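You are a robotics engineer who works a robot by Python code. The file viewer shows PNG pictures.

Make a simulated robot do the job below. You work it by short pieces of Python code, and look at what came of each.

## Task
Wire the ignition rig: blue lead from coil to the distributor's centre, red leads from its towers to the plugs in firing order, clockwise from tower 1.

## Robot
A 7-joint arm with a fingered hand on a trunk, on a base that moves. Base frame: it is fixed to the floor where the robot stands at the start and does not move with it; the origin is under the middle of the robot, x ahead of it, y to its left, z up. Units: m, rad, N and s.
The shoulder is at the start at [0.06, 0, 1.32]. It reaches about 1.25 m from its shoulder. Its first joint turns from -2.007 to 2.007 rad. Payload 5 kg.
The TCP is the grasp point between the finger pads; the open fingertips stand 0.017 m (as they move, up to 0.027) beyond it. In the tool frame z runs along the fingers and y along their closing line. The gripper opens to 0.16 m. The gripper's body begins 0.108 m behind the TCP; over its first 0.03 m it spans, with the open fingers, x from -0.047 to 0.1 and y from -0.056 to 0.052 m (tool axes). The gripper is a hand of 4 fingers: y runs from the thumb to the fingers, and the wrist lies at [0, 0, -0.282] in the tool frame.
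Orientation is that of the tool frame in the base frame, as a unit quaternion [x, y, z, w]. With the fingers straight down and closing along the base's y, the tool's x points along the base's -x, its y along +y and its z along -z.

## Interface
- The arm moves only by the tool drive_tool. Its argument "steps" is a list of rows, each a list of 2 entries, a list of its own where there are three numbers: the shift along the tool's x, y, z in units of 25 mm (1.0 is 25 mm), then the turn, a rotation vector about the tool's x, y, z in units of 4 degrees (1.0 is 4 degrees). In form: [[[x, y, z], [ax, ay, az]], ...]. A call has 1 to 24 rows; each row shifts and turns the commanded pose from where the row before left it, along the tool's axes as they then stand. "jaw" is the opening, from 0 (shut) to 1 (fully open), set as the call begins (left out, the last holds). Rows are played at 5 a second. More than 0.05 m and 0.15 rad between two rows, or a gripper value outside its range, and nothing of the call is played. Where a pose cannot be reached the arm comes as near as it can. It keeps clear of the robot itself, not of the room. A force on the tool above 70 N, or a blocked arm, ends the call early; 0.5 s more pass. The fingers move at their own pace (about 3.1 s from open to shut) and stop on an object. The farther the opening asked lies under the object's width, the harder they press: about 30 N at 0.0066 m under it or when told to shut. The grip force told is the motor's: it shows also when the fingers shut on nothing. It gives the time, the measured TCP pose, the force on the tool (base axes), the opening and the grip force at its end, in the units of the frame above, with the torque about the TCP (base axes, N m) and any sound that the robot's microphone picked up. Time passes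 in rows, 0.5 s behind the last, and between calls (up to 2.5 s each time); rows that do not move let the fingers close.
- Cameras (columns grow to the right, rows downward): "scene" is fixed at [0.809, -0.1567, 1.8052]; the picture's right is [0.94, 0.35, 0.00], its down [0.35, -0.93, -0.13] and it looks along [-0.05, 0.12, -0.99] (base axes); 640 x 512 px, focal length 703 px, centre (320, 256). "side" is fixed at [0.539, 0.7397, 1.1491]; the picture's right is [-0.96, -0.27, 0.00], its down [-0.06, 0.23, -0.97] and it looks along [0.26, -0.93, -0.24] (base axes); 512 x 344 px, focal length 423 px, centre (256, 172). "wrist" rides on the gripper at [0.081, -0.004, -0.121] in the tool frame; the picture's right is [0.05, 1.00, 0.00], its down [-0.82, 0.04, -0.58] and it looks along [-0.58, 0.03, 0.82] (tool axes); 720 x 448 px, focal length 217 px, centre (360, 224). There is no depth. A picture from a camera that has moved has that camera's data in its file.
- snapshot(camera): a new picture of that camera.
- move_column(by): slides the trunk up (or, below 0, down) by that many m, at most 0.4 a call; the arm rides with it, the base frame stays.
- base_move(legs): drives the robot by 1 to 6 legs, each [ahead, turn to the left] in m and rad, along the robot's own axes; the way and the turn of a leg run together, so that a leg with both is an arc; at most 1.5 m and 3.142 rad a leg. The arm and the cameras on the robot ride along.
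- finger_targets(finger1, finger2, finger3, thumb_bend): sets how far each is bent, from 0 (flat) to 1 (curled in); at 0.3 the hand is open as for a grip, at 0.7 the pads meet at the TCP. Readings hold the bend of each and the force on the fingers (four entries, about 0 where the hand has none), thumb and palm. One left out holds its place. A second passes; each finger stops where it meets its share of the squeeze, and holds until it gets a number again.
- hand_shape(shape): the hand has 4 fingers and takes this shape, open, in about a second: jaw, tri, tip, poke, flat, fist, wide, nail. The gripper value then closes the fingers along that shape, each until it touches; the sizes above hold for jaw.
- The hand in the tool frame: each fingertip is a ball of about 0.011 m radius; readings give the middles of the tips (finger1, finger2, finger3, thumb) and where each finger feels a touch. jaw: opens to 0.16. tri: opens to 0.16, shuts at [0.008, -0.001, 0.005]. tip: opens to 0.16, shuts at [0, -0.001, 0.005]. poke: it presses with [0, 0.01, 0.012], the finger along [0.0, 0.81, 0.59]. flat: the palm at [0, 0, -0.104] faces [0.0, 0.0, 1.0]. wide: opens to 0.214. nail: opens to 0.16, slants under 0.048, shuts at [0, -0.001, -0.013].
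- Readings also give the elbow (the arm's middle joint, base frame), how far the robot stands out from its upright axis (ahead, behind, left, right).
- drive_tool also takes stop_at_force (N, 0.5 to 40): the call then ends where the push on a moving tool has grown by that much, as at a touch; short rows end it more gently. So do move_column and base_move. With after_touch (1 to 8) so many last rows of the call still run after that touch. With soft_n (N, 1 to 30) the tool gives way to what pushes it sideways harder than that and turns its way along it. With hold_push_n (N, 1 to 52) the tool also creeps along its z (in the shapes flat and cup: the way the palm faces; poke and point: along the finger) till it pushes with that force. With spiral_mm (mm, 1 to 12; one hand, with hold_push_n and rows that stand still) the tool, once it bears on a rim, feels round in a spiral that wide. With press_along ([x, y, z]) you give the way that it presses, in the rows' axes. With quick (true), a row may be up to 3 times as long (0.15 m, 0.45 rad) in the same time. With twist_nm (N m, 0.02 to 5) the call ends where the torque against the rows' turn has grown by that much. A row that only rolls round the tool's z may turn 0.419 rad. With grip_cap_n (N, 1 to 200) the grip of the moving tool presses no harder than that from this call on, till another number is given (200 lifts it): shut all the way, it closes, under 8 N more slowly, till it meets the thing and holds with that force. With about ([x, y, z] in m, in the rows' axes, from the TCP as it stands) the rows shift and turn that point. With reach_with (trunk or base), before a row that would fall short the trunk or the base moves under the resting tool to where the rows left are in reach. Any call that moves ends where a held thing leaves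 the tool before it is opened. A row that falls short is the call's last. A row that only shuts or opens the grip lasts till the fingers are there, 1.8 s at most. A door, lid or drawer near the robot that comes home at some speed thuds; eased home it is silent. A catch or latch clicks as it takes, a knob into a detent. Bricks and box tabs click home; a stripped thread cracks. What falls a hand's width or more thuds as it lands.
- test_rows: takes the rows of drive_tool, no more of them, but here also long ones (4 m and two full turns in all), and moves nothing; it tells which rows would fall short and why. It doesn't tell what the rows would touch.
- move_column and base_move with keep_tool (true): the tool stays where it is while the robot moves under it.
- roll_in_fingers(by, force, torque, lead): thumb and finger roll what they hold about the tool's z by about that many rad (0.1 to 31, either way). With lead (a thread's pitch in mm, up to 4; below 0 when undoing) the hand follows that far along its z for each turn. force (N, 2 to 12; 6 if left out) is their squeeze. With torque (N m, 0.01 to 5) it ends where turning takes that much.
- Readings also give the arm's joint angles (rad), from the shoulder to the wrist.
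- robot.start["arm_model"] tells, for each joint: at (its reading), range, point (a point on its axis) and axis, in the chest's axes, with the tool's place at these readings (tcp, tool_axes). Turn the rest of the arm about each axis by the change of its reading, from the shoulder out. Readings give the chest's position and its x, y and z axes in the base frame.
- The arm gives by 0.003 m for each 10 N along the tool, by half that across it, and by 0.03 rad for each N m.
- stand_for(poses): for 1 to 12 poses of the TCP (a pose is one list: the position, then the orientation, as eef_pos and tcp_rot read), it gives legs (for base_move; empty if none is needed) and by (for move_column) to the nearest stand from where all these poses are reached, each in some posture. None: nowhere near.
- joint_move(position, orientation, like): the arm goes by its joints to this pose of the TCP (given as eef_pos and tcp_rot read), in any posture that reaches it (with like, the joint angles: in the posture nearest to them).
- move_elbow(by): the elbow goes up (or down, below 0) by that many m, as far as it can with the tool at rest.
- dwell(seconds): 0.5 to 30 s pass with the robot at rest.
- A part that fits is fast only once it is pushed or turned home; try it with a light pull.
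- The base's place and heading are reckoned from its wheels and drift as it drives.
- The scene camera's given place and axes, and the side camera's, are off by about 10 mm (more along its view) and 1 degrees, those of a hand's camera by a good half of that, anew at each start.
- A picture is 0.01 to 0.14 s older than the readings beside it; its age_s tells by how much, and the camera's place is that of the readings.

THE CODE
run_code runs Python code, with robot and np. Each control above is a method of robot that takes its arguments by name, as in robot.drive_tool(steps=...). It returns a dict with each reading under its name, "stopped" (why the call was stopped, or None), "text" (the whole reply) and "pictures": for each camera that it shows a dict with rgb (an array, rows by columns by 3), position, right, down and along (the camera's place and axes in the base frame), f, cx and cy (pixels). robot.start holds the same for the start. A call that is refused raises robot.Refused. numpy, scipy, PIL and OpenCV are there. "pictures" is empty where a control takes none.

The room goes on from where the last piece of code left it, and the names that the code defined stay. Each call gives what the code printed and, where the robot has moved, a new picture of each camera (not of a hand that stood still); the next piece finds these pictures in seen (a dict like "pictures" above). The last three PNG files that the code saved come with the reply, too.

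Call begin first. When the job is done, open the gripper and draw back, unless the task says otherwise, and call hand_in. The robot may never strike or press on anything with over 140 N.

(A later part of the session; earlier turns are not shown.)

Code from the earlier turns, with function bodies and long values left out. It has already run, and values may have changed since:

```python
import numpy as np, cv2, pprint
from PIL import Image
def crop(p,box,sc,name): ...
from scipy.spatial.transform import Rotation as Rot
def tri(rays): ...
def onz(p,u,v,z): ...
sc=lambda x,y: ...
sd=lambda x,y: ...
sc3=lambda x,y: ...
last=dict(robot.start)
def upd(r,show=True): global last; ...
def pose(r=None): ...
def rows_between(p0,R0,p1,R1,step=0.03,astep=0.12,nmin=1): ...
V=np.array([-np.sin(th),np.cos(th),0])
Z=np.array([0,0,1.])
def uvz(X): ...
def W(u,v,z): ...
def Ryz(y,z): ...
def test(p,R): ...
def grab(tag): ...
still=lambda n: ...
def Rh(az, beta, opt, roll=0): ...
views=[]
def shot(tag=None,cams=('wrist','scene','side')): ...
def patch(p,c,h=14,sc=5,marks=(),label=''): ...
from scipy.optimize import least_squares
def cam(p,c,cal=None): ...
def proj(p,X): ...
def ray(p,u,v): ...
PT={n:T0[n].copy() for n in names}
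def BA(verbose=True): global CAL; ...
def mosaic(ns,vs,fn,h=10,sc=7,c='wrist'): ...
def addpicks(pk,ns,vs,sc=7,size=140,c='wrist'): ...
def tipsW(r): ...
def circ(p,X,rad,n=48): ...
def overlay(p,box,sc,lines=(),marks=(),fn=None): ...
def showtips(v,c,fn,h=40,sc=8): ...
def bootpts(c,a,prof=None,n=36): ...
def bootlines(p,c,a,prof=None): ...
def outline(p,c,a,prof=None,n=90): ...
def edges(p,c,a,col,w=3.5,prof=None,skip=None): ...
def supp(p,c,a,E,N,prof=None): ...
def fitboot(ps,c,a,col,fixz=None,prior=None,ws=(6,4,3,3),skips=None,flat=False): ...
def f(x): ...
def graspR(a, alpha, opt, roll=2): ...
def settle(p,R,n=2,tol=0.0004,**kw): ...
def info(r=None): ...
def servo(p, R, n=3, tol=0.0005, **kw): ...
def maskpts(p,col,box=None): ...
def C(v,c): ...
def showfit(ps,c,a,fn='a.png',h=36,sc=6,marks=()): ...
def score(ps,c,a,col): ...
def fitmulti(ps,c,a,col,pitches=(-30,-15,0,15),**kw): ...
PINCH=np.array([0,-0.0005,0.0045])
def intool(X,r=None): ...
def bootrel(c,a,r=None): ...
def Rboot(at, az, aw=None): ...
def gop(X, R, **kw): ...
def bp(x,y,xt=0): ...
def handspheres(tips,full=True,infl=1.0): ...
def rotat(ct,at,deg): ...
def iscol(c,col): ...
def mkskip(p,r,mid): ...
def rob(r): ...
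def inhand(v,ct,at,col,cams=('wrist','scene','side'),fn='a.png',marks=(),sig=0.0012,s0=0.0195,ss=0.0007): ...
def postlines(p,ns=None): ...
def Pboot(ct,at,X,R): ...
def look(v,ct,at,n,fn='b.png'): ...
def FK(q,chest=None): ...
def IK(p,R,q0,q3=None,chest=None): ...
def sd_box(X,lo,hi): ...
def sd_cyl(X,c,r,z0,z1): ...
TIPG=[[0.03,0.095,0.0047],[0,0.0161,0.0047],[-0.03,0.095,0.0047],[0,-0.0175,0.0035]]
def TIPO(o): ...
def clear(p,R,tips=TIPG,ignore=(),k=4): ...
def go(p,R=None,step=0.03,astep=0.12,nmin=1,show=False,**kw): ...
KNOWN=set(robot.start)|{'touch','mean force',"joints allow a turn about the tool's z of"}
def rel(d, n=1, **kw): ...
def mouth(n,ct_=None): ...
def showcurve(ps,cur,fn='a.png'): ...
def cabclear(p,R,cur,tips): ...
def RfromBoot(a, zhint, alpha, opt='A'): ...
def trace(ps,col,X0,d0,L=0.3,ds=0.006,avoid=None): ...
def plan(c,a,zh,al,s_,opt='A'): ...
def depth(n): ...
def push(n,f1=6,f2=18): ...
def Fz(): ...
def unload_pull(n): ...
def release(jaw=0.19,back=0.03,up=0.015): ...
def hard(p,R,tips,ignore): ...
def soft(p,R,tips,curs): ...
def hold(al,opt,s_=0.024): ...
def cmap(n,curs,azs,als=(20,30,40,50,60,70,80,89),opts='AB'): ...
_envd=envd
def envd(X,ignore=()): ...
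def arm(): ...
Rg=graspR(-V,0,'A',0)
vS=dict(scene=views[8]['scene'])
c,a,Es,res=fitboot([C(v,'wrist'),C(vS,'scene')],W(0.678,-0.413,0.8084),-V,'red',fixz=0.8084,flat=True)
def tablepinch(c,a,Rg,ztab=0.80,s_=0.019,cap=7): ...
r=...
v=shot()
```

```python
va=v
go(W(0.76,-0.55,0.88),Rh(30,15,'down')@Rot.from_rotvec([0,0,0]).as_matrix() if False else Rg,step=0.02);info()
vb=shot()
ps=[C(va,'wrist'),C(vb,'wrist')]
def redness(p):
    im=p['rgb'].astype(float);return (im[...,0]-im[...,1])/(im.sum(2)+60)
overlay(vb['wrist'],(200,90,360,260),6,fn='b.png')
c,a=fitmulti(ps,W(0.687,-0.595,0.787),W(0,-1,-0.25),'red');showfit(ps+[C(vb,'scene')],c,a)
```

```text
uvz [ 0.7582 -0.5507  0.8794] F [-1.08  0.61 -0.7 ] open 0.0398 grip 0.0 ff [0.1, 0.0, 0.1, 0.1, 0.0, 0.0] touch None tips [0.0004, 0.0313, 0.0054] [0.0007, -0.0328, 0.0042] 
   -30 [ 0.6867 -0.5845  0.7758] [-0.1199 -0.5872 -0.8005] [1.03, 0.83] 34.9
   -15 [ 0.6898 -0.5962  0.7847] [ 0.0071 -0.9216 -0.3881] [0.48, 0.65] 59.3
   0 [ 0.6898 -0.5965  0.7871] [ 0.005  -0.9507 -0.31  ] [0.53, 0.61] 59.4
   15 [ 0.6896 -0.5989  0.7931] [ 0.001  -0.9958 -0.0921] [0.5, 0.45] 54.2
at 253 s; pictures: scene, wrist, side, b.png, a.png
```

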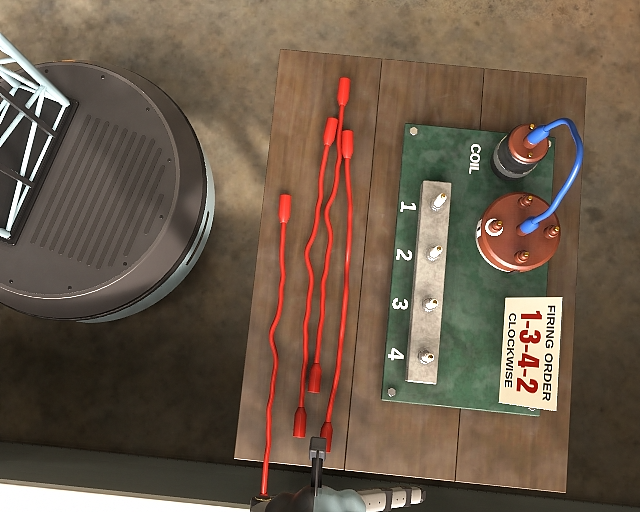

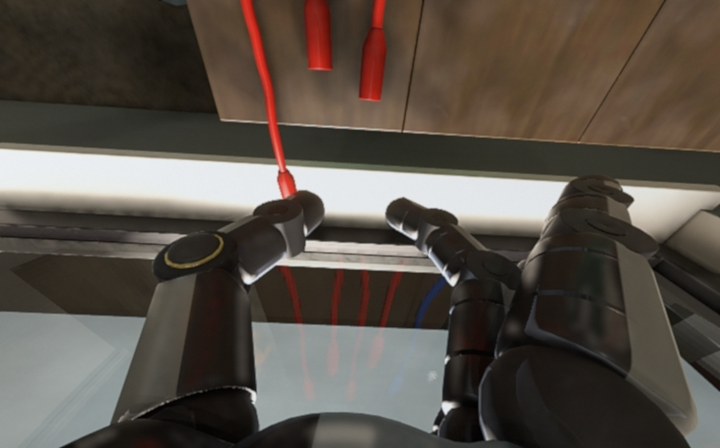

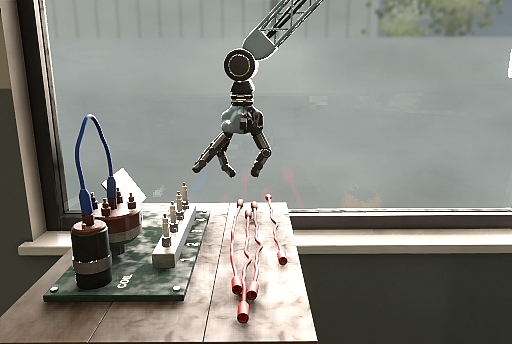

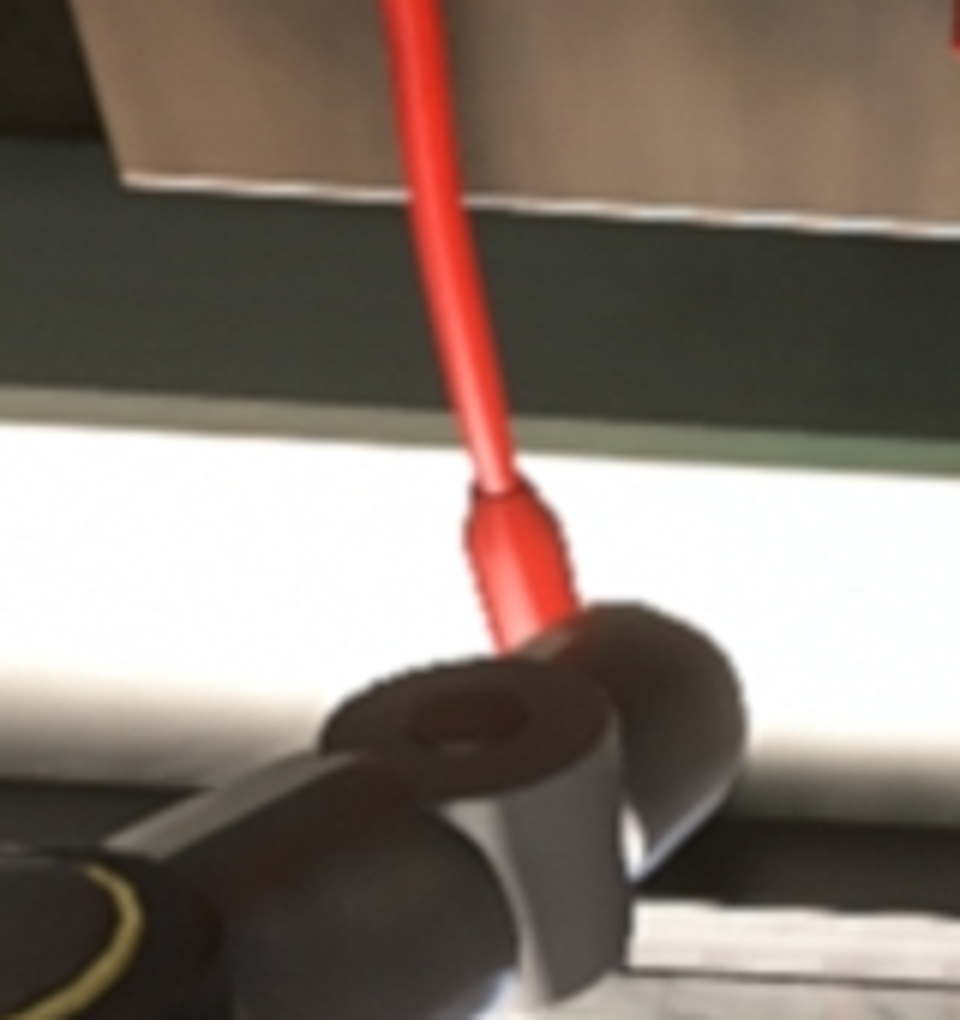

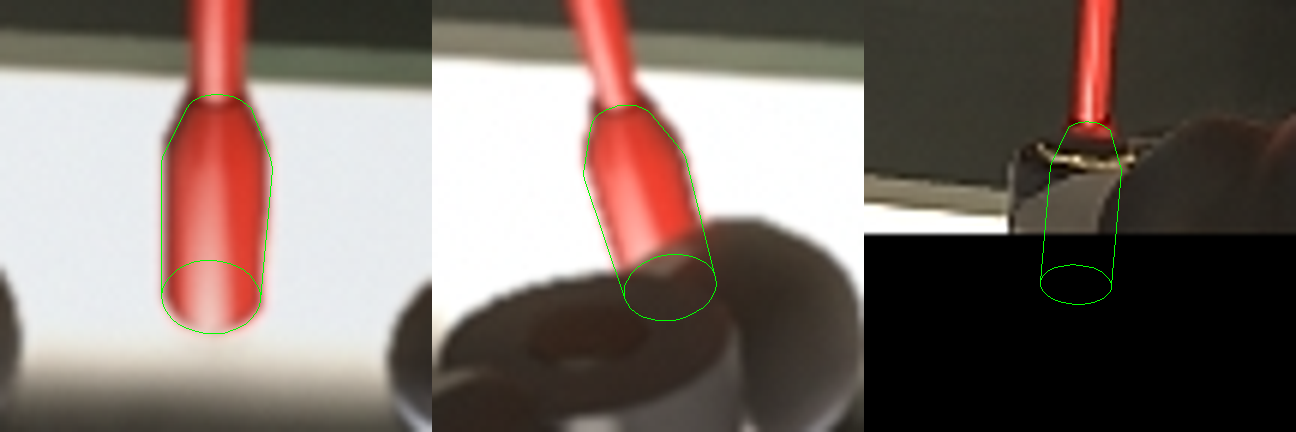

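```python
def path(poses,**kw):
    p0,R0=pose();rows=[]
    st=kw.pop('step',0.02);ast=kw.pop('astep',0.1)
    for p,R in poses:
        rows+=rows_between(p0,R0,p,R,st,ast);p0,R0=p,R
    while rows:
        r=robot.drive_tool(steps=rows[:24],**kw);rows=rows[24:];upd(r,False)
        for k in r:
            if k not in KNOWN and not k.startswith('stopped'): print('  >>',k,r[k])
        if r['stopped']:break
    return r
def foldpts(rear,d,ths,L=0.027,off=0.014):
    return [rear+L*(d*np.cos(t)-Z*np.sin(t))+off*(d*np.sin(t)+Z*np.cos(t)) for t in np.radians(ths)]
rear=c-a*0.038;Rf=graspR(-V,8,'A',0)
P_=foldpts(rear,-V,[-10,10,25,40,55,70,85,98])
go(P_[0]+Z*0.015-Rf@PINCH,Rf,step=0.015,jaw=0.03);info();print(last['fingertips'])
path([(p-Rf@PINCH,Rf) for p in P_],step=0.005,stop_at_force=3);info()
va=shot(cams=('wrist',))
go(pose()[0]+W(0,-0.008,0),step=0.008)
go(W(0.69,-0.575,0.85),Rf,step=0.015,jaw=0.25);info();arm()
vb=shot()
Image.fromarray(np.hstack([overlay(x['wrist'],(300,110,420,260),5) for x in(va,vb)])).save('a.png')
```

```text
uvz [ 0.6906 -0.5831  0.8383] F [-0.61  0.79  0.  ] open 0.0057 grip 0.2 ff [0.0, 0.0, 0.0, 0.0, 0.0, 0.0] touch None tips [-0.0001, 0.0091, 0.0056] [-0.0005, -0.0133, 0.0033] 
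[[0.0307, 0.1192, -0.0102], [-0.0001, 0.0091, 0.0056], [-0.0299, 0.121, -0.0106], [-0.0005, -0.0133, 0.0033]]
  uvz [ 0.6911 -0.5697  0.7743] F [-0.33  0.3  -0.3 ] open 0.0057 grip 0.0 ff [0.0, 0.2, 0.1, 0.0, 0.1, 0.0] touch None tips [0.0005, 0.0127, 0.0064] [0.0003, -0.0149, 0.0035] 
  uvz [ 0.6902 -0.5739  0.8477] F [-0.13  0.66 -0.5 ] open 0.0404 grip 0.1 ff [0.0, 0.0, 0.0, 0.0, 0.0, 0.0] touch None tips [0.0, 0.0302, 0.0059] [0.0001, -0.0322, 0.004] 
  q [0.845, 1.134, 0.475, 1.642, -1.108, 0.579, 0.075] elbow [ 0.42 -0.47  1.49]
at 263 s; pictures: scene, wrist, side, a.png
```

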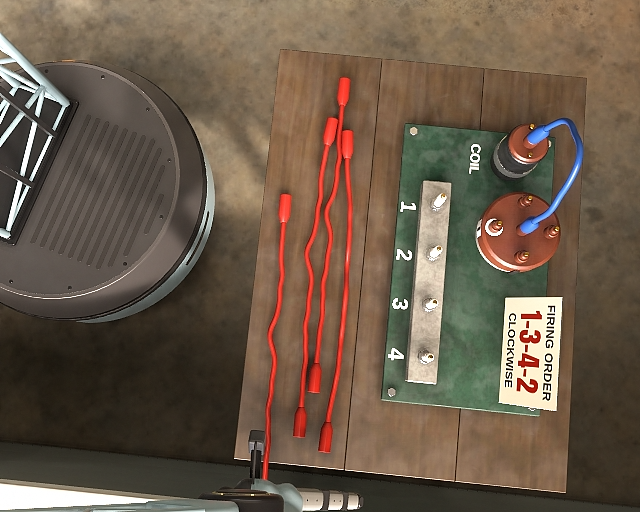

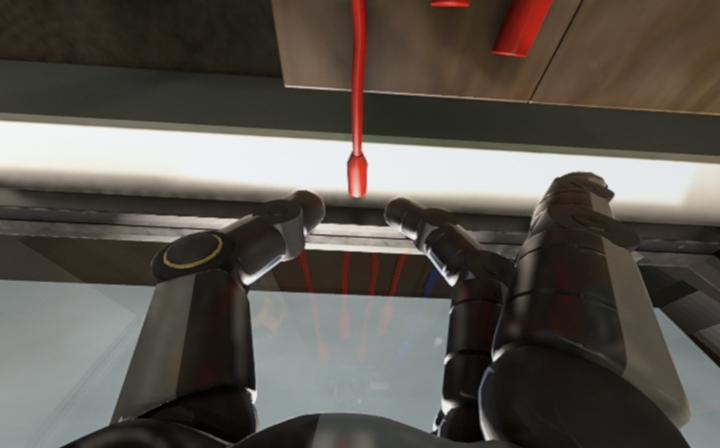

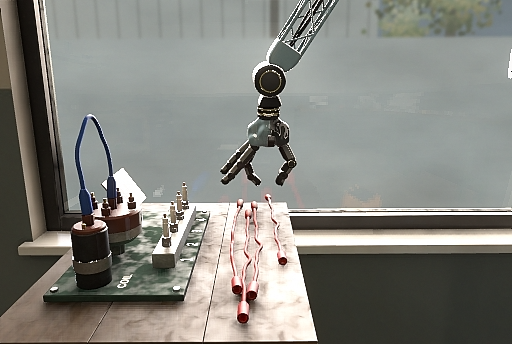

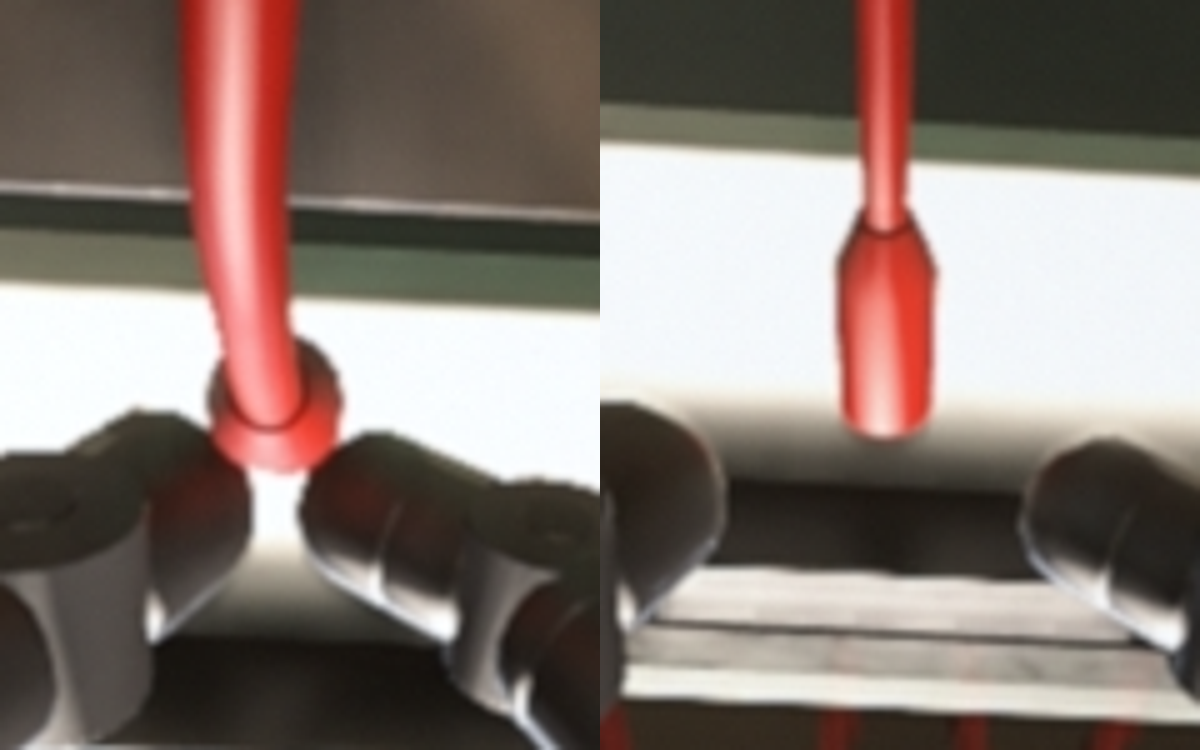

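```python
L=[(i,x['r']['clock']) for i,x in enumerate(views)];print(L)
sel=[x for x in views if 'scene' in x and 138<x['r']['clock']<212]
sel=[sel[i] for i in range(len(sel))]
ims_=[]
for x in sel:
    t=x['r']['clock']
    if any(abs(t-q)<1.2 for q in(146.8,161.2,169.7,203.5,206,208.5)):
        im=np.vstack([overlay(x['scene'],(490,100,620,340),2.5),cv2.resize(overlay(x['side'],(60,100,160,220),4),(325,390))]);cv2.putText(im,str(t),(5,20),0,0.7,(255,255,0),2);ims_.append(im)
Image.fromarray(np.hstack(ims_)).save('a.png')
```

```text
[(0, 33.7), (1, 36.0), (2, 39.8), (3, 42.0), (4, 44.1), (5, 47.1), (6, 53.7), (7, 56.1), (8, 58.3), (9, 64.4), (10, 71.2), (11, 73.1), (12, 78.8), (13, 82.7), (14, 85.7), (15, 93.4), (16, 97.5), (17, 99.9), (18, 102.3), (19, 104.7), (20, 106.3), (21, 109.3), (22, 111.5), (23, 113.4), (24, 117.1), (25, 120.1), (26, 122.0), (27, 126.5), (28, 130.9), (29, 134.5), (30, 139.1), (31, 146.8), (32, 161.2), (33, 169.7), (34, 172.0), (35, 175.8), (36, 185.5), (37, 191.0), (38, 194.1), (39, 197.0), (40, 198.8), (41, 201.6), (42, 204.3), (43, 206.9), (44, 209.3), (45, 211.2), (46, 218.0), (47, 226.9), (48, 235.0), (49, 251.1), (50, 253.0), (51, 260.1), (52, 263.2)]
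at 263 s; pictures: a.png
```

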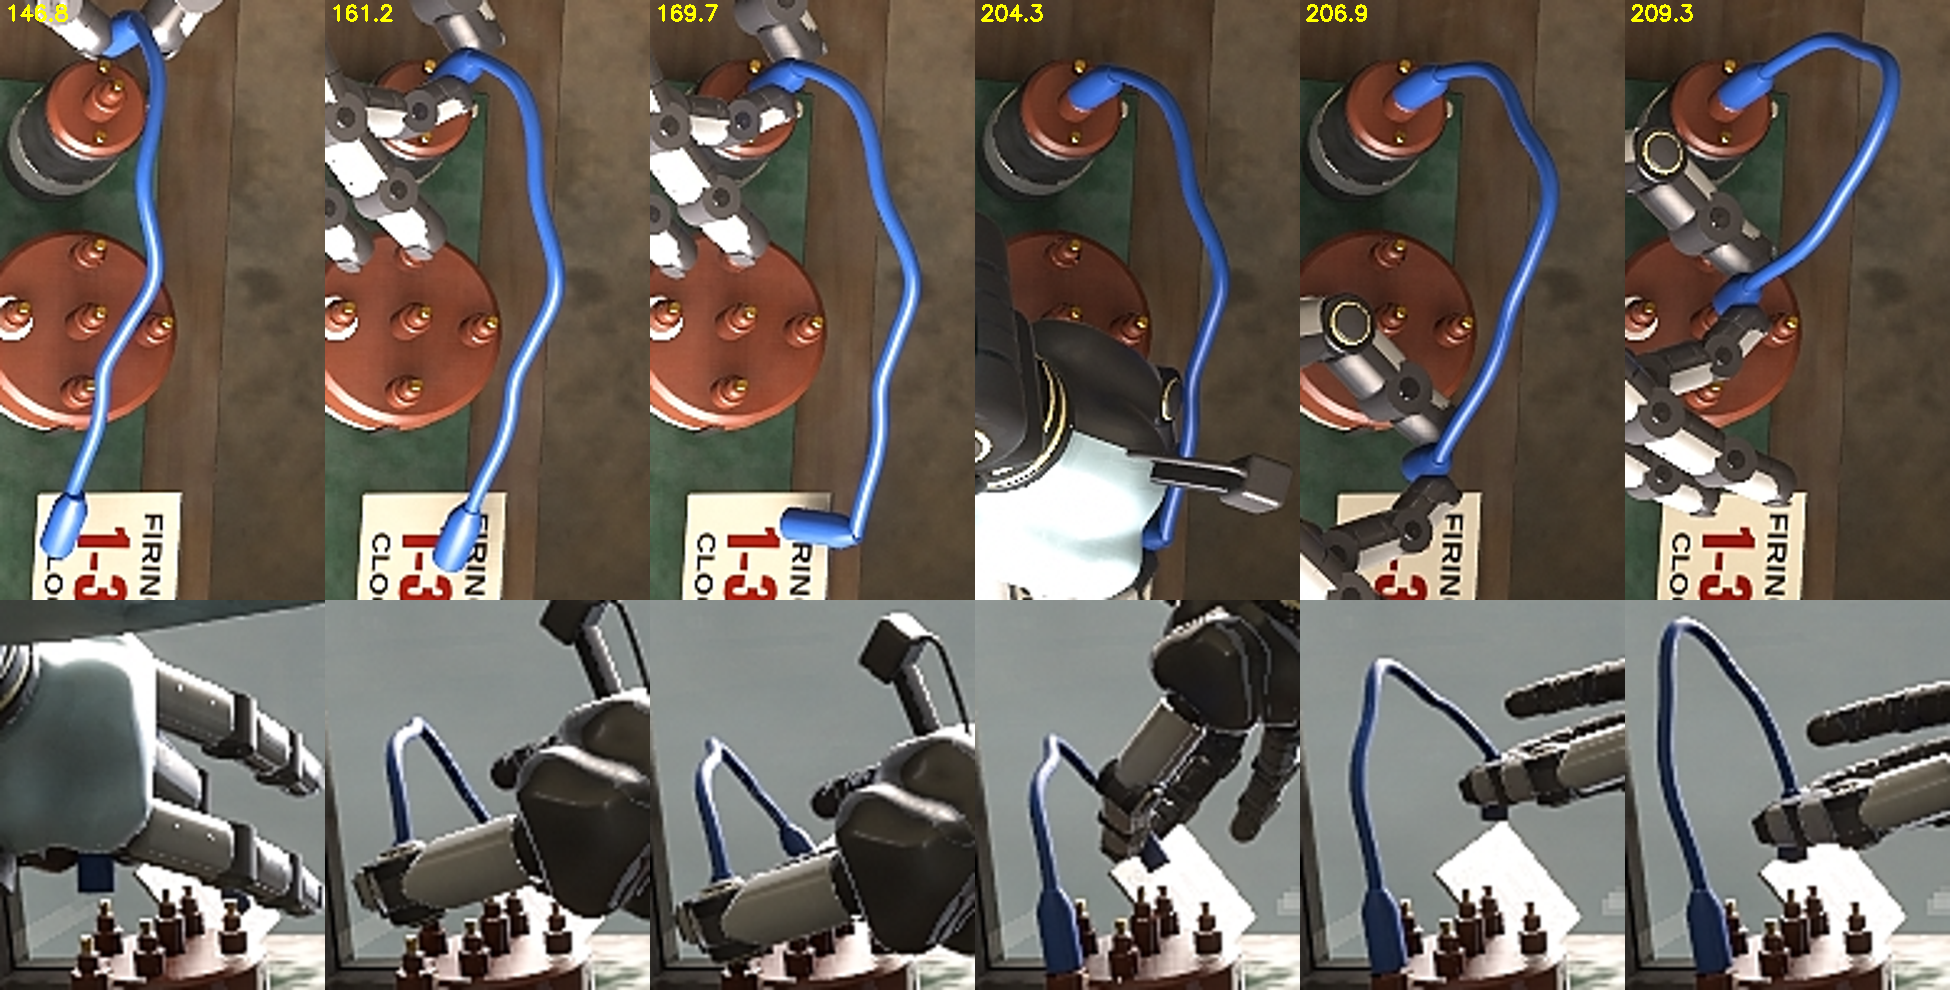

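```python
def cmap2(n,azs,als,opts='A',s_=0.024):
    for opt in opts:
        print(n,opt,'   alpha',als)
        for az in azs:
            row=''
            for al in als:
                ctt,att=hold(al,opt,s_);R1=Rboot(att,az);p1=Pboot(ctt,att,PT[n]-Z*0.015,R1)
                h=min(hard(p1,R1,TIPG,[n]),hard(p1,R1,TIPO(0.026),[n]));row+=' %3.0f %-5s|'%(h[0]*1e3,h[1][:5])
            print('%4d'%az,row)
for n in('p1','p2','p3','p4'):cmap2(n,(150,165,180,195,210,225,240,255,270,290,315),(15,25,35,45,55))
```

```text
p1 A    alpha (15, 25, 35, 45, 55)
 150   34 p2   |  34 p2   |  34 p2   |  32 p2   |  29 p2   |
 165   23 p2   |  25 p2   |  25 p2   |  24 p2   |  22 p2   |
 180   12 p2   |  14 p2   |  16 p2   |  17 p2   |  17 p2   |
 195   -2 p3   |  -4 p3   |  -5 p3   |  -5 p3   |  -3 p3   |
 210    3 p2   |   7 p3   |   7 p3   |   9 p2   |  12 p2   |
 225   -7 cap  |  -2 cap  |   3 cap  |   6 t1   |   3 tS   |
 240  -30 cap  | -27 cap  | -23 cap  | -19 cap  | -16 cap  |
 255  -30 cap  | -28 cap  | -25 cap  | -22 cap  | -18 cap  |
 270  -30 cap  | -28 cap  | -25 cap  | -22 cap  | -18 cap  |
 290  -26 cap  | -22 cap  | -21 cap  | -19 cap  | -18 cap  |
 315  -30 coilb| -26 coilb| -24 coilb| -21 coilb| -15 coilb|
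p2 A    alpha (15, 25, 35, 45, 55)
 150    4 p1   |  10 p1   |  15 p1   |  19 p1   |  23 p1   |
 165   12 p1   |  15 p1   |  17 p1   |  20 p1   |  22 p1   |
 180   12 p3   |  14 p3   |  16 p3   |  18 p3   |  19 p3   |
 195   -2 p4   |  -4 p4   |  -5 p4   |  -5 p4   |  -3 p4   |
 210    5 p3   |   7 p4   |   7 p4   |  10 p4   |  14 p3   |
 225    6 p3   |  10 p3   |  13 p3   |  18 p3   |  23 p3   |
 240    9 p4   |  16 p4   |  20 tS   |  15 tS   |  12 tS   |
 255   -8 p4   |   2 tS   |  -3 tS   |  -7 tS   |  -9 tS   |
 270  -21 cap  | -16 cap  | -11 cap  |  -7 cap  |  -5 tC   |
 290  -28 cap  | -26 cap  | -23 cap  | -20 cap  | -16 cap  |
 315  -27 cap  | -26 cap  | -23 cap  | -20 cap  | -19 tC   |
p3 A    alpha (15, 25, 35, 45, 55)
 150    1 p2   |   7 p2   |  12 p2   |  16 p2   |  20 p2   |
 165   10 p2   |  12 p2   |  15 p2   |  17 p2   |  19 p2   |
 180   11 p4   |  13 p4   |  16 p4   |  17 p4   |  18 p4   |
 195    7 p4   |   9 p4   |  10 p4   |  11 p4   |  12 p4   |
 210    3 p4   |   7 p4   |   7 p4   |   9 p4   |  12 p4   |
 225    3 p4   |   9 p4   |  11 p4   |  16 p4   |  21 p4   |
 240    9 p4   |  15 p4   |  20 p4   |  27 p4   |  32 card |
 255   -1 card |   3 card |   7 card |  11 card |  15 card |
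 270  -10 card |  -7 card |  -4 card |  -0 card |   3 card |
 290  -11 card |  -9 card |  -7 card |  -4 card |  -0 card |
 315  -24 cap  | -19 cap  | -13 cap  |  -8 cap  |  -7 tS   |
p4 A    alpha (15, 25, 35, 45, 55)
 150    4 p3   |  10 p3   |  15 p3   |  19 p3   |  23 p3   |
 165   12 p3   |  15 p3   |  17 p3   |  20 p3   |  22 p3   |
 180   21 p3   |  22 p3   |  23 p3   |  24 p3   |  24 p3   |
 195   29 p3   |  29 p3   |  29 p3   |  29 p3   |  29 p3   |
 210   34 p3   |  34 p3   |  34 p3   |  34 p3   |  34 p3   |
 225   40 p3   |  40 p3   |  40 p3   |  39 p3   |  39 p3   |
 240    1 wall |  15 wall |  34 card |  37 card |  33 card |
 255  -27 wall | -10 wall |  13 card |  17 card |  20 card |
 270  -36 wall | -19 wall |  -3 card |   1 card |   5 card |
 290  -19 wall |  -8 card |  -6 card |  -3 card |   1 card |
 315    5 card |   6 card |   8 card |  11 card |  14 card |
at 263 s; pictures: none, as the robot has not moved
```

```python
def zroll(a,deg):
    up=Z-a*(a@Z);up/=np.linalg.norm(up);side=np.cross(up,a)   # left of the boot, looking along a
    return -up*np.cos(np.radians(deg))+side*np.sin(np.radians(deg))
c,a=fitboot([C(vb,'wrist')],c,a,'red')[:2];print(uvz(c),uvz(a))
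c=W(0.6898,-0.596,0.786);a=W(0.005,-0.945,-0.325);a/=np.linalg.norm(a)
for rl in(70,80,90):
    pg,Rg=plan(c,a,zroll(a,rl),35,0.022);print(rl,uvz(Rg[:,2]),uvz(Rg[:,1]),clear(pg,Rg,TIPO(0.035),k=2),'|',clear(pg,Rg,k=2))
pg,Rg=plan(c,a,zroll(a,80),35,0.022)
print(test(pg-Rg[:,2]*0.06+Z*0.04,Rg))
```

```text
[ 0.6902 -0.6036  0.7794] [ 0.0326 -0.9919 -0.1224]
70 [ 0.7721 -0.4472 -0.4515] [ 0.3436 -0.3038  0.8886] table 6 wall 15 | table 6 wall 15
80 [ 0.8093 -0.4919 -0.321 ] [ 0.1753 -0.3194  0.9313] table -1 wall 15 | table -0 wall 15
90 [ 0.822  -0.5381 -0.1865] [ 0.0017 -0.3252  0.9456] table -6 wall 16 | table -6 wall 15
every row is in reach
fingertips at the last pose, as now bent (base frame): [[0.788, -0.358, 0.974], [0.771, -0.366, 0.881], [0.766, -0.414, 0.971], [0.753, -0.349, 0.823]]
at 263 s; pictures: scene, wrist, side
```

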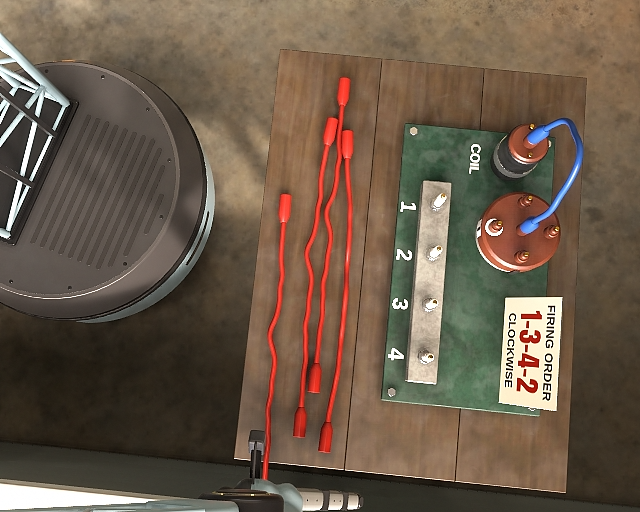

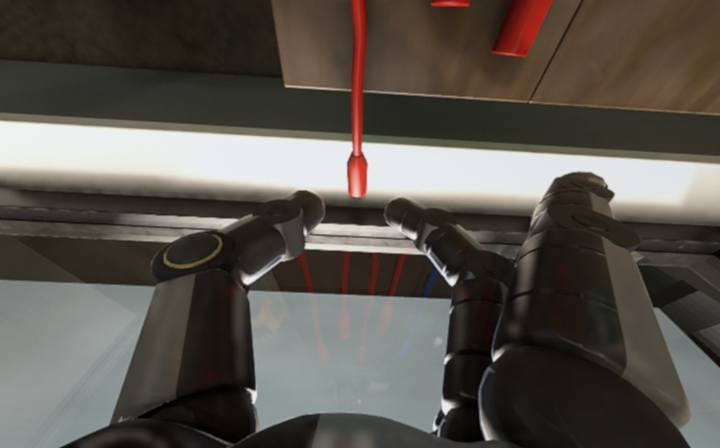

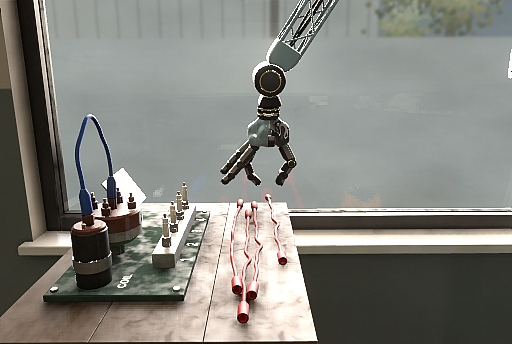

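```python
pg,Rg=plan(c,a,zroll(a,68),35,0.022)
go(W(0.67,-0.55,0.89),Rf,step=0.02)
go(pg-Rg[:,2]*0.06+Z*0.05,Rg,step=0.02,astep=0.1);arm()
go(pg-Rg[:,2]*0.045+Z*0.005,Rg,step=0.012,jaw=0.22,stop_at_force=None) if False else go(pg-Rg[:,2]*0.045+Z*0.005,Rg,step=0.012,jaw=0.22);info();arm()
vc=shot()
ps=[C(vc,'wrist'),C(vb,'wrist'),C(views[49],'wrist')]
c1,a1=fitmulti(ps,c,a,'red',pitches=(-8,0,8));showfit(ps,c1,a1);bootrel(c1,a1);
```

```text
q [0.492, 1.21, -0.244, 2.142, -0.401, -1.34, 0.227] elbow [ 0.54 -0.39  1.46]
  uvz [ 0.6507 -0.5538  0.8208] F [ 0.04 -0.22  0.6 ] open 0.0356 grip 0.1 ff [0.1, 0.1, 0.0, 0.0, 0.0, 0.0] touch None tips [0.0001, 0.0272, 0.0066] [-0.0003, -0.0307, 0.0039] 
  q [0.501, 1.319, -0.223, 2.033, -0.384, -1.339, 0.218] elbow [ 0.55 -0.4   1.41]
   -8 [ 0.6899 -0.5949  0.7836] [ 0.0049 -0.9004 -0.4351] [0.89, 0.41, 0.48] 82.8
   0 [ 0.6898 -0.5964  0.7869] [ 0.0055 -0.9475 -0.3197] [0.98, 0.45, 0.52] 84.4
   8 [ 0.6897 -0.5973  0.7906] [ 0.0054 -0.9817 -0.1904] [0.53, 0.58, 0.65] 68.4
  boot in tool [-0.0183 -0.0025  0.0644] [-0.8254  0.0051  0.5645] s=48.9 mm off y -2.2, outward 39.1 mm alpha 34.4
at 270 s; pictures: scene, wrist, side, a.png
```

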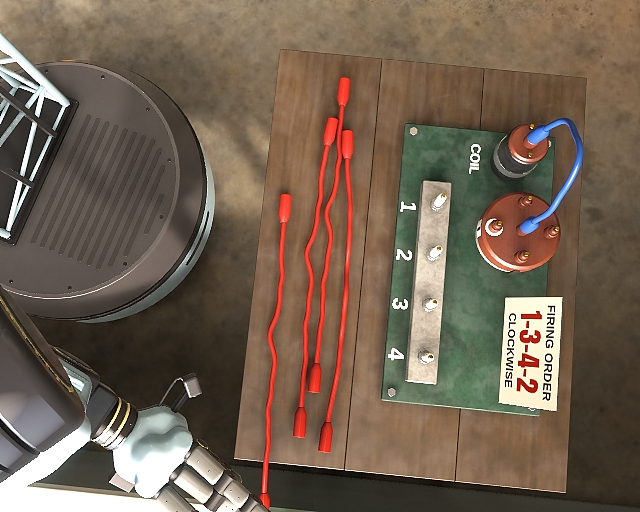

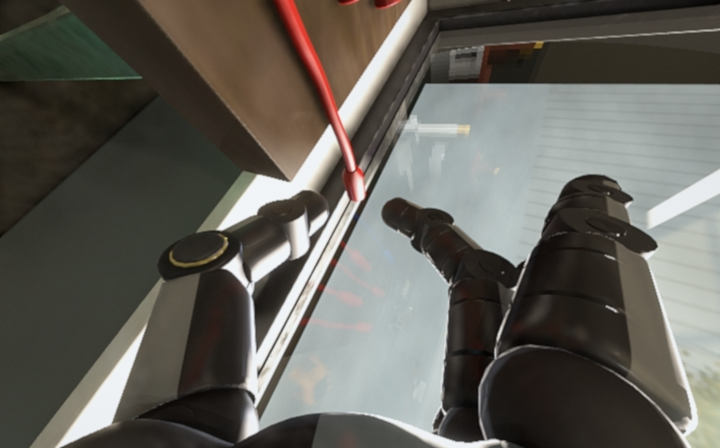

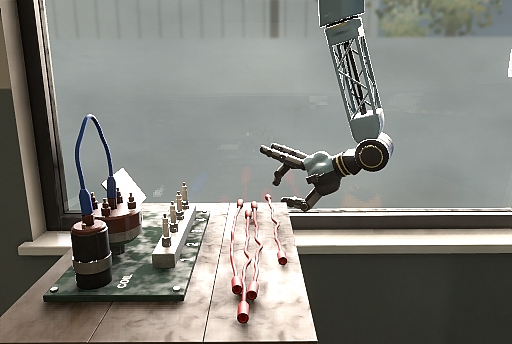

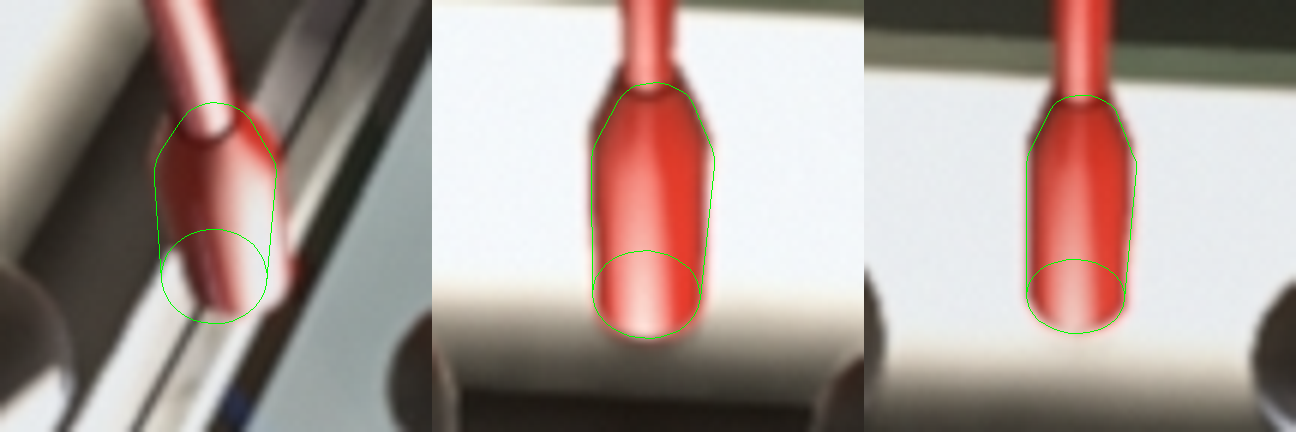

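```python
def manual(ps,c,a,picks,h=36,sc=6):
    # picks: per view (mouth xy, rear xy) in the last showfit mosaic
    T=[]
    for i,(p,pk) in enumerate(zip(ps,picks)):
        if pk is None:continue
        x=np.round(proj(p,c-a*0.018));T.append((p,[None if q is None else x-h+(np.array(q)-[i*2*h*sc,0])/sc for q in pk]))
    def un(x):b=x[3:]/np.linalg.norm(x[3:]);return x[:3],b
    def f(x):
        cc,aa=un(x);r=[[np.linalg.norm(x[3:])-1]]
        for p,(m,r_) in T:
            if m is not None:r.append(proj(p,cc)-m)
            if r_ is not None:r.append(proj(p,cc-aa*0.038)-r_)
        return np.concatenate(r)
    o=least_squares(f,np.r_[c,a],x_scale=[.001]*3+[.05]*3);cc,aa=un(o.x);print('  manual',uvz(cc),uvz(aa),'res',o.fun[1:].round(1));return cc,aa
c,a=manual(ps,c1,a1,[((243,270),(207,113)),((646,305),(648,78)),((1076,297),(1082,95))]);showfit(ps,c,a);bootrel(c,a)
for rl in(60,68):
    pg,Rg=plan(c,a,zroll(a,rl),35,0.022);print(rl,clear(pg,Rg,TIPO(0.035),k=2),'|',clear(pg,Rg,k=2))
```

```text
manual [ 0.69   -0.5935  0.7931] [ 0.0263 -0.9853 -0.1691] res [ 0.2  0.4  0.   0.6  0.2 -0.6  0.7  0.4  0.1  0.3 -0.3 -0.9]
  boot in tool [-0.0153  0.0021  0.0603] [-0.8367  0.1562  0.5249] s=42.5 mm off y -4.0, outward 39.2 mm alpha 31.7
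60 table 14 wall 40 | table 13 wall 34
68 table 10 wall 39 | table 9 wall 33
at 270 s; pictures: a.png
```

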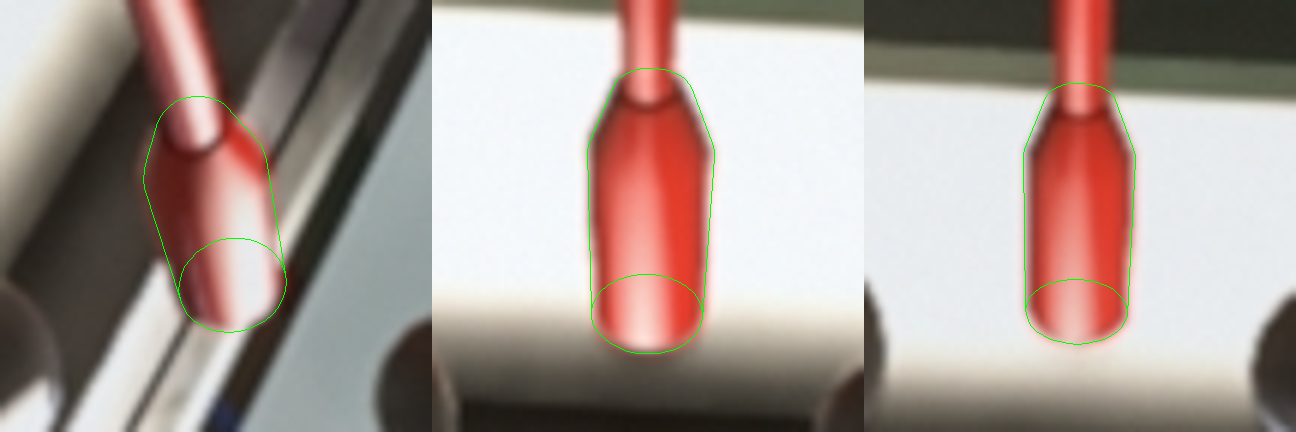

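```python
pg,Rg=plan(c,a,zroll(a,68),35,0.022)
go(pg-Rg[:,2]*0.025,Rg,step=0.01)
go(pg,Rg,step=0.005,stop_at_force=3);info();servo(pg,Rg,n=1,tol=0.001);info()
vd=shot(cams=('wrist',));bootrel(c,a)
p,R=pose();showfit([C(vd,'wrist')],c,a,h=50,sc=8,marks=[p+R@PINCH])
```

```text
uvz [ 0.6863 -0.5686  0.7987] F [-1.52  0.52  1.3 ] open 0.0356 grip 0.1 ff [0.0, 0.0, 0.1, 0.1, 0.1, 0.1] touch None tips [0.0001, 0.0272, 0.0066] [-0.0003, -0.0307, 0.0039] 
  uvz [ 0.685  -0.5703  0.7986] F [-0.1   0.75  0.7 ] open 0.0356 grip 0.0 ff [0.1, 0.0, 0.0, 0.1, 0.0, 0.1] touch None tips [0.0001, 0.0272, 0.0066] [-0.0003, -0.0307, 0.0039] 
  boot in tool [-0.0171  0.0004  0.0175] [-0.8204  0.0009  0.5718] s=21.5 mm off y 0.9, outward 0.9 mm alpha 34.9
at 273 s; pictures: scene, wrist, side, a.png
```

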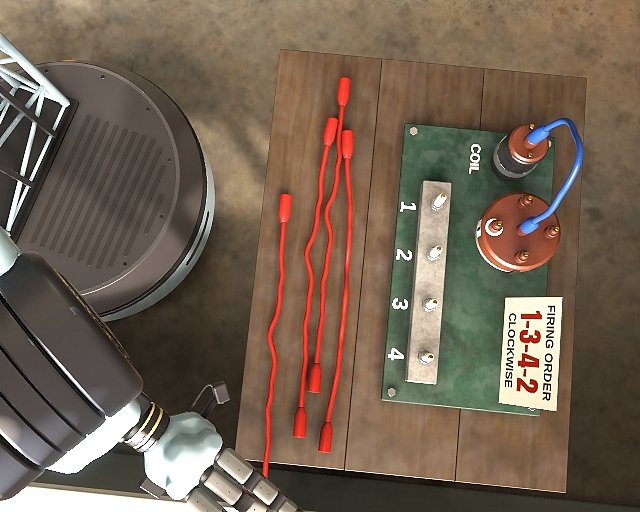

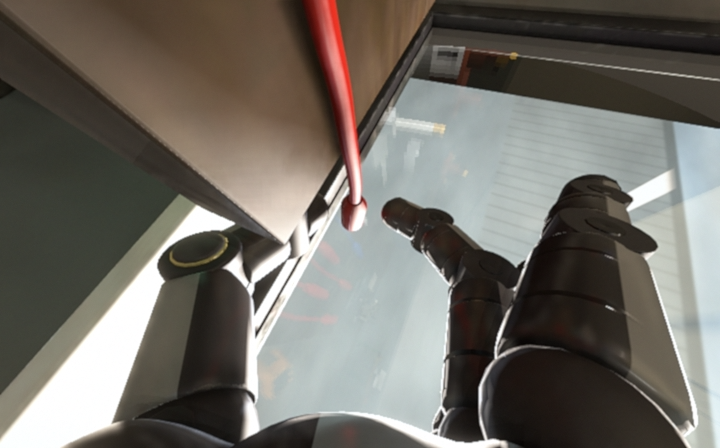

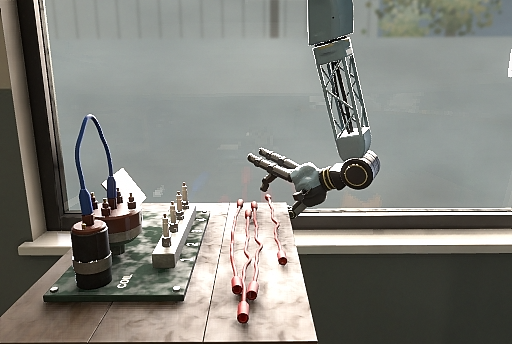

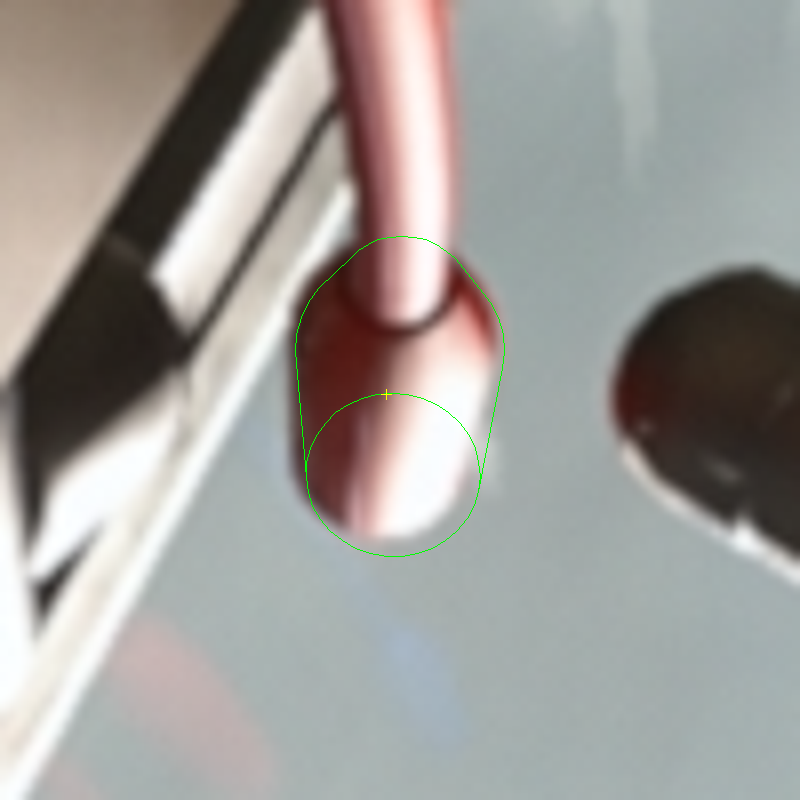

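```python
n_=zroll(a,68);rel(n_*0.002,1,tail=still(1));info()
upd(robot.drive_tool(steps=still(8),jaw=0.04,grip_cap_n=12),False);info()
upd(robot.drive_tool(steps=still(4),jaw=0.0,grip_cap_n=200),False);info()
ve=shot(cams=('wrist',));info()
ct,at=bootrel(c,a)
p,R=pose();showfit([C(ve,'wrist')],c,a,h=50,sc=8,marks=[p+R@PINCH])
```

```text
uvz [ 0.6869 -0.5697  0.7987] F [-0.53  0.35  0.  ] open 0.0356 grip 0.0 ff [0.1, 0.0, 0.1, 0.1, 0.1, 0.0] touch None tips [0.0001, 0.0272, 0.0066] [-0.0003, -0.0307, 0.0039] 
  uvz [ 0.687  -0.5699  0.7984] F [ 0.01  0.02 -0.02] open 0.0124 grip 11.9 ff [0.0, 10.7, 0.0, 0.1, 11.6, 0.0] touch [None, [-0.0023, 0.0101, 0.0048], None, [-0.0005, -0.0081, 0.0027]] tips [-0.0003, 0.0171, 0.0056] [0.0, -0.0179, 0.0048] 
  uvz [ 0.687  -0.5699  0.7984] F [-0.   -0.24 -0.08] open 0.0116 grip 29.9 ff [0.0, 26.7, 0.0, 0.0, 28.0, 0.0] touch [None, [-0.0005, 0.0099, 0.0043], None, [-0.0008, -0.008, 0.0027]] tips [-0.0004, 0.0159, 0.0055] [-0.0003, -0.0168, 0.0038] 
  uvz [ 0.687  -0.5699  0.7984] F [ 0.07 -0.28  0.  ] open 0.0116 grip 29.7 ff [0.0, 26.8, 0.0, 0.0, 28.0, 0.0] touch [None, [-0.0014, 0.0094, 0.0041], None, [-0.0007, -0.0075, 0.0037]] tips [-0.0004, 0.0159, 0.0055] [-0.0003, -0.0168, 0.0038] 
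  boot in tool [-0.0183 -0.0002  0.0161] [-0.8204  0.0009  0.5718] s=21.7 mm off y 0.2, outward -1.0 mm alpha 34.9
at 278 s; pictures: scene, wrist, side, a.png
```

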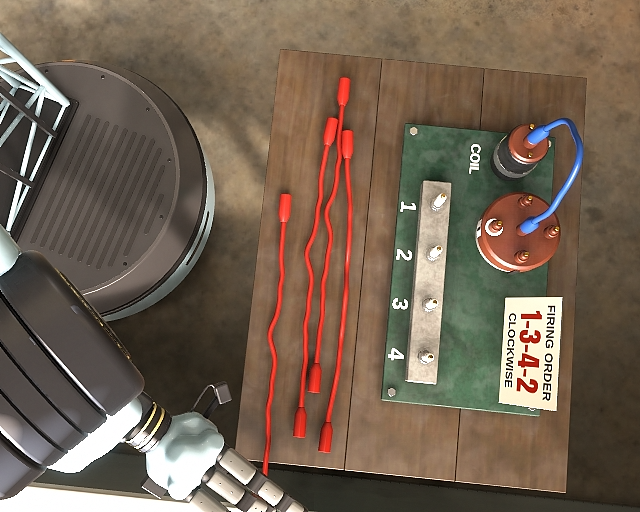

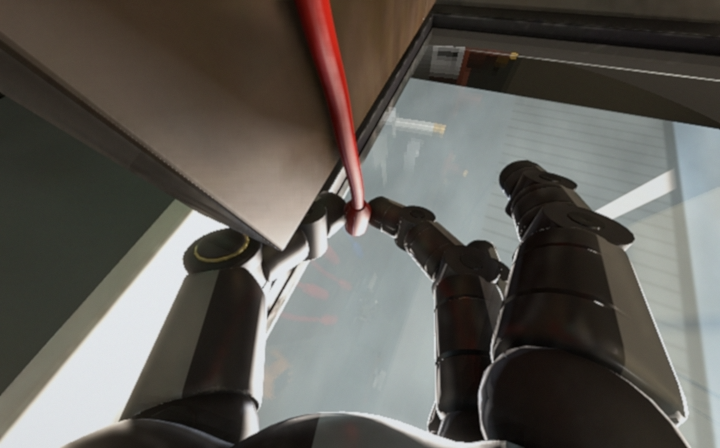

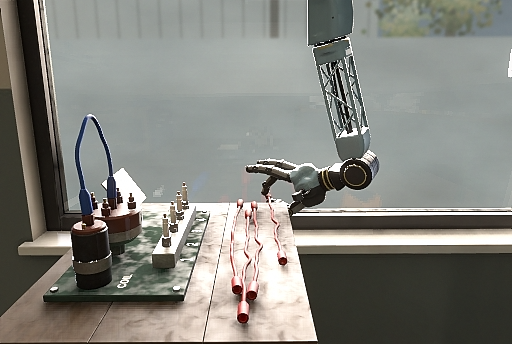

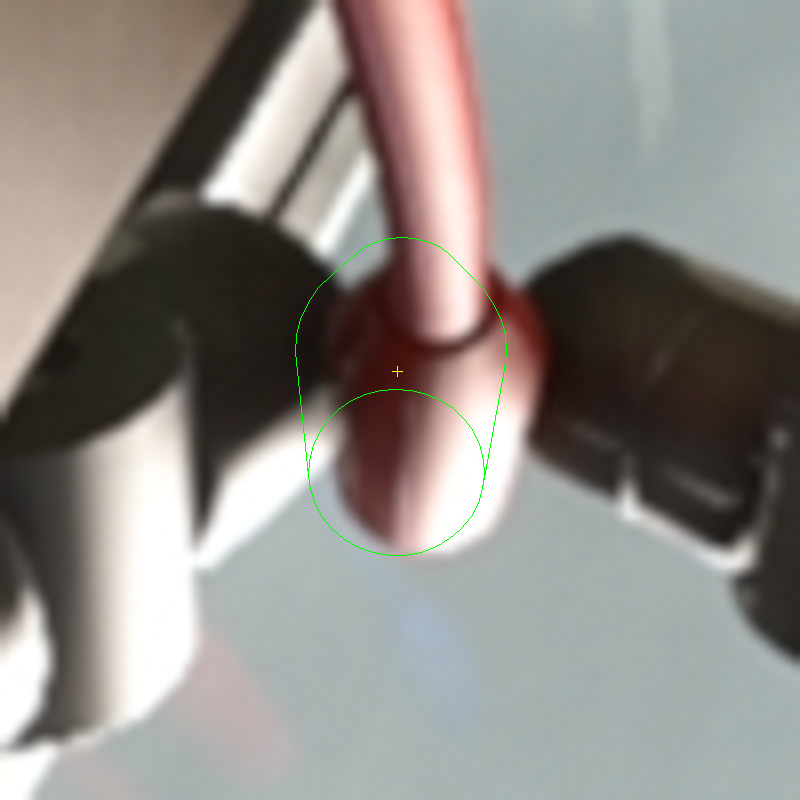

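```python
import inspect
v=shot()
info(last) if False else None
print(last['text'][:1500])
```

```text
clock: 278.5
eef_pos: [0.813, -0.3684, 0.7984]
tcp_rot: [0.653, 0.523, 0.308, 0.453]
contact_force: [0.5, 0.1, 0.0]
mean force: [0.32, -0.24, 0.11]
ft_torque: [0.01, 0.0, 0.02]
opening: 0.0116
finger_force: 30.1
shape: tip
bend: [0.26, 0.68, 0.27, 0.67]
finger forces: [0.0, 26.7, 0.0, 0.0, 28.0, 0.0]
fingertips: [[0.0301, 0.0957, 0.0038], [-0.0004, 0.0159, 0.0055], [-0.0297, 0.0953, 0.0036], [-0.0003, -0.0168, 0.0038]]
touch: [-, [-0.0008, 0.0099, 0.0038], -, [-0.0011, -0.0072, 0.0031]]
joint angles: [0.45, 1.403, -0.215, 1.92, -0.26, -1.381, 0.093]
elbow: [0.6451, -0.226, 1.3607]
trunk travel left (down, up): [-0.675, 0.315]
robot x, y, heading: [0.14, 0.0008, -0.003]
stands out: [0.737, 0.31, 0.35, 0.416]
chest position: [0.1408, 0.0003, 1.3212]
chest axes: [[1.0, 0.0002, -0.0001], [-0.0002, 1.0, 0.0001], [0.0001, -0.0001, 1.0]]
at 279 s; pictures: scene, wrist, side
```

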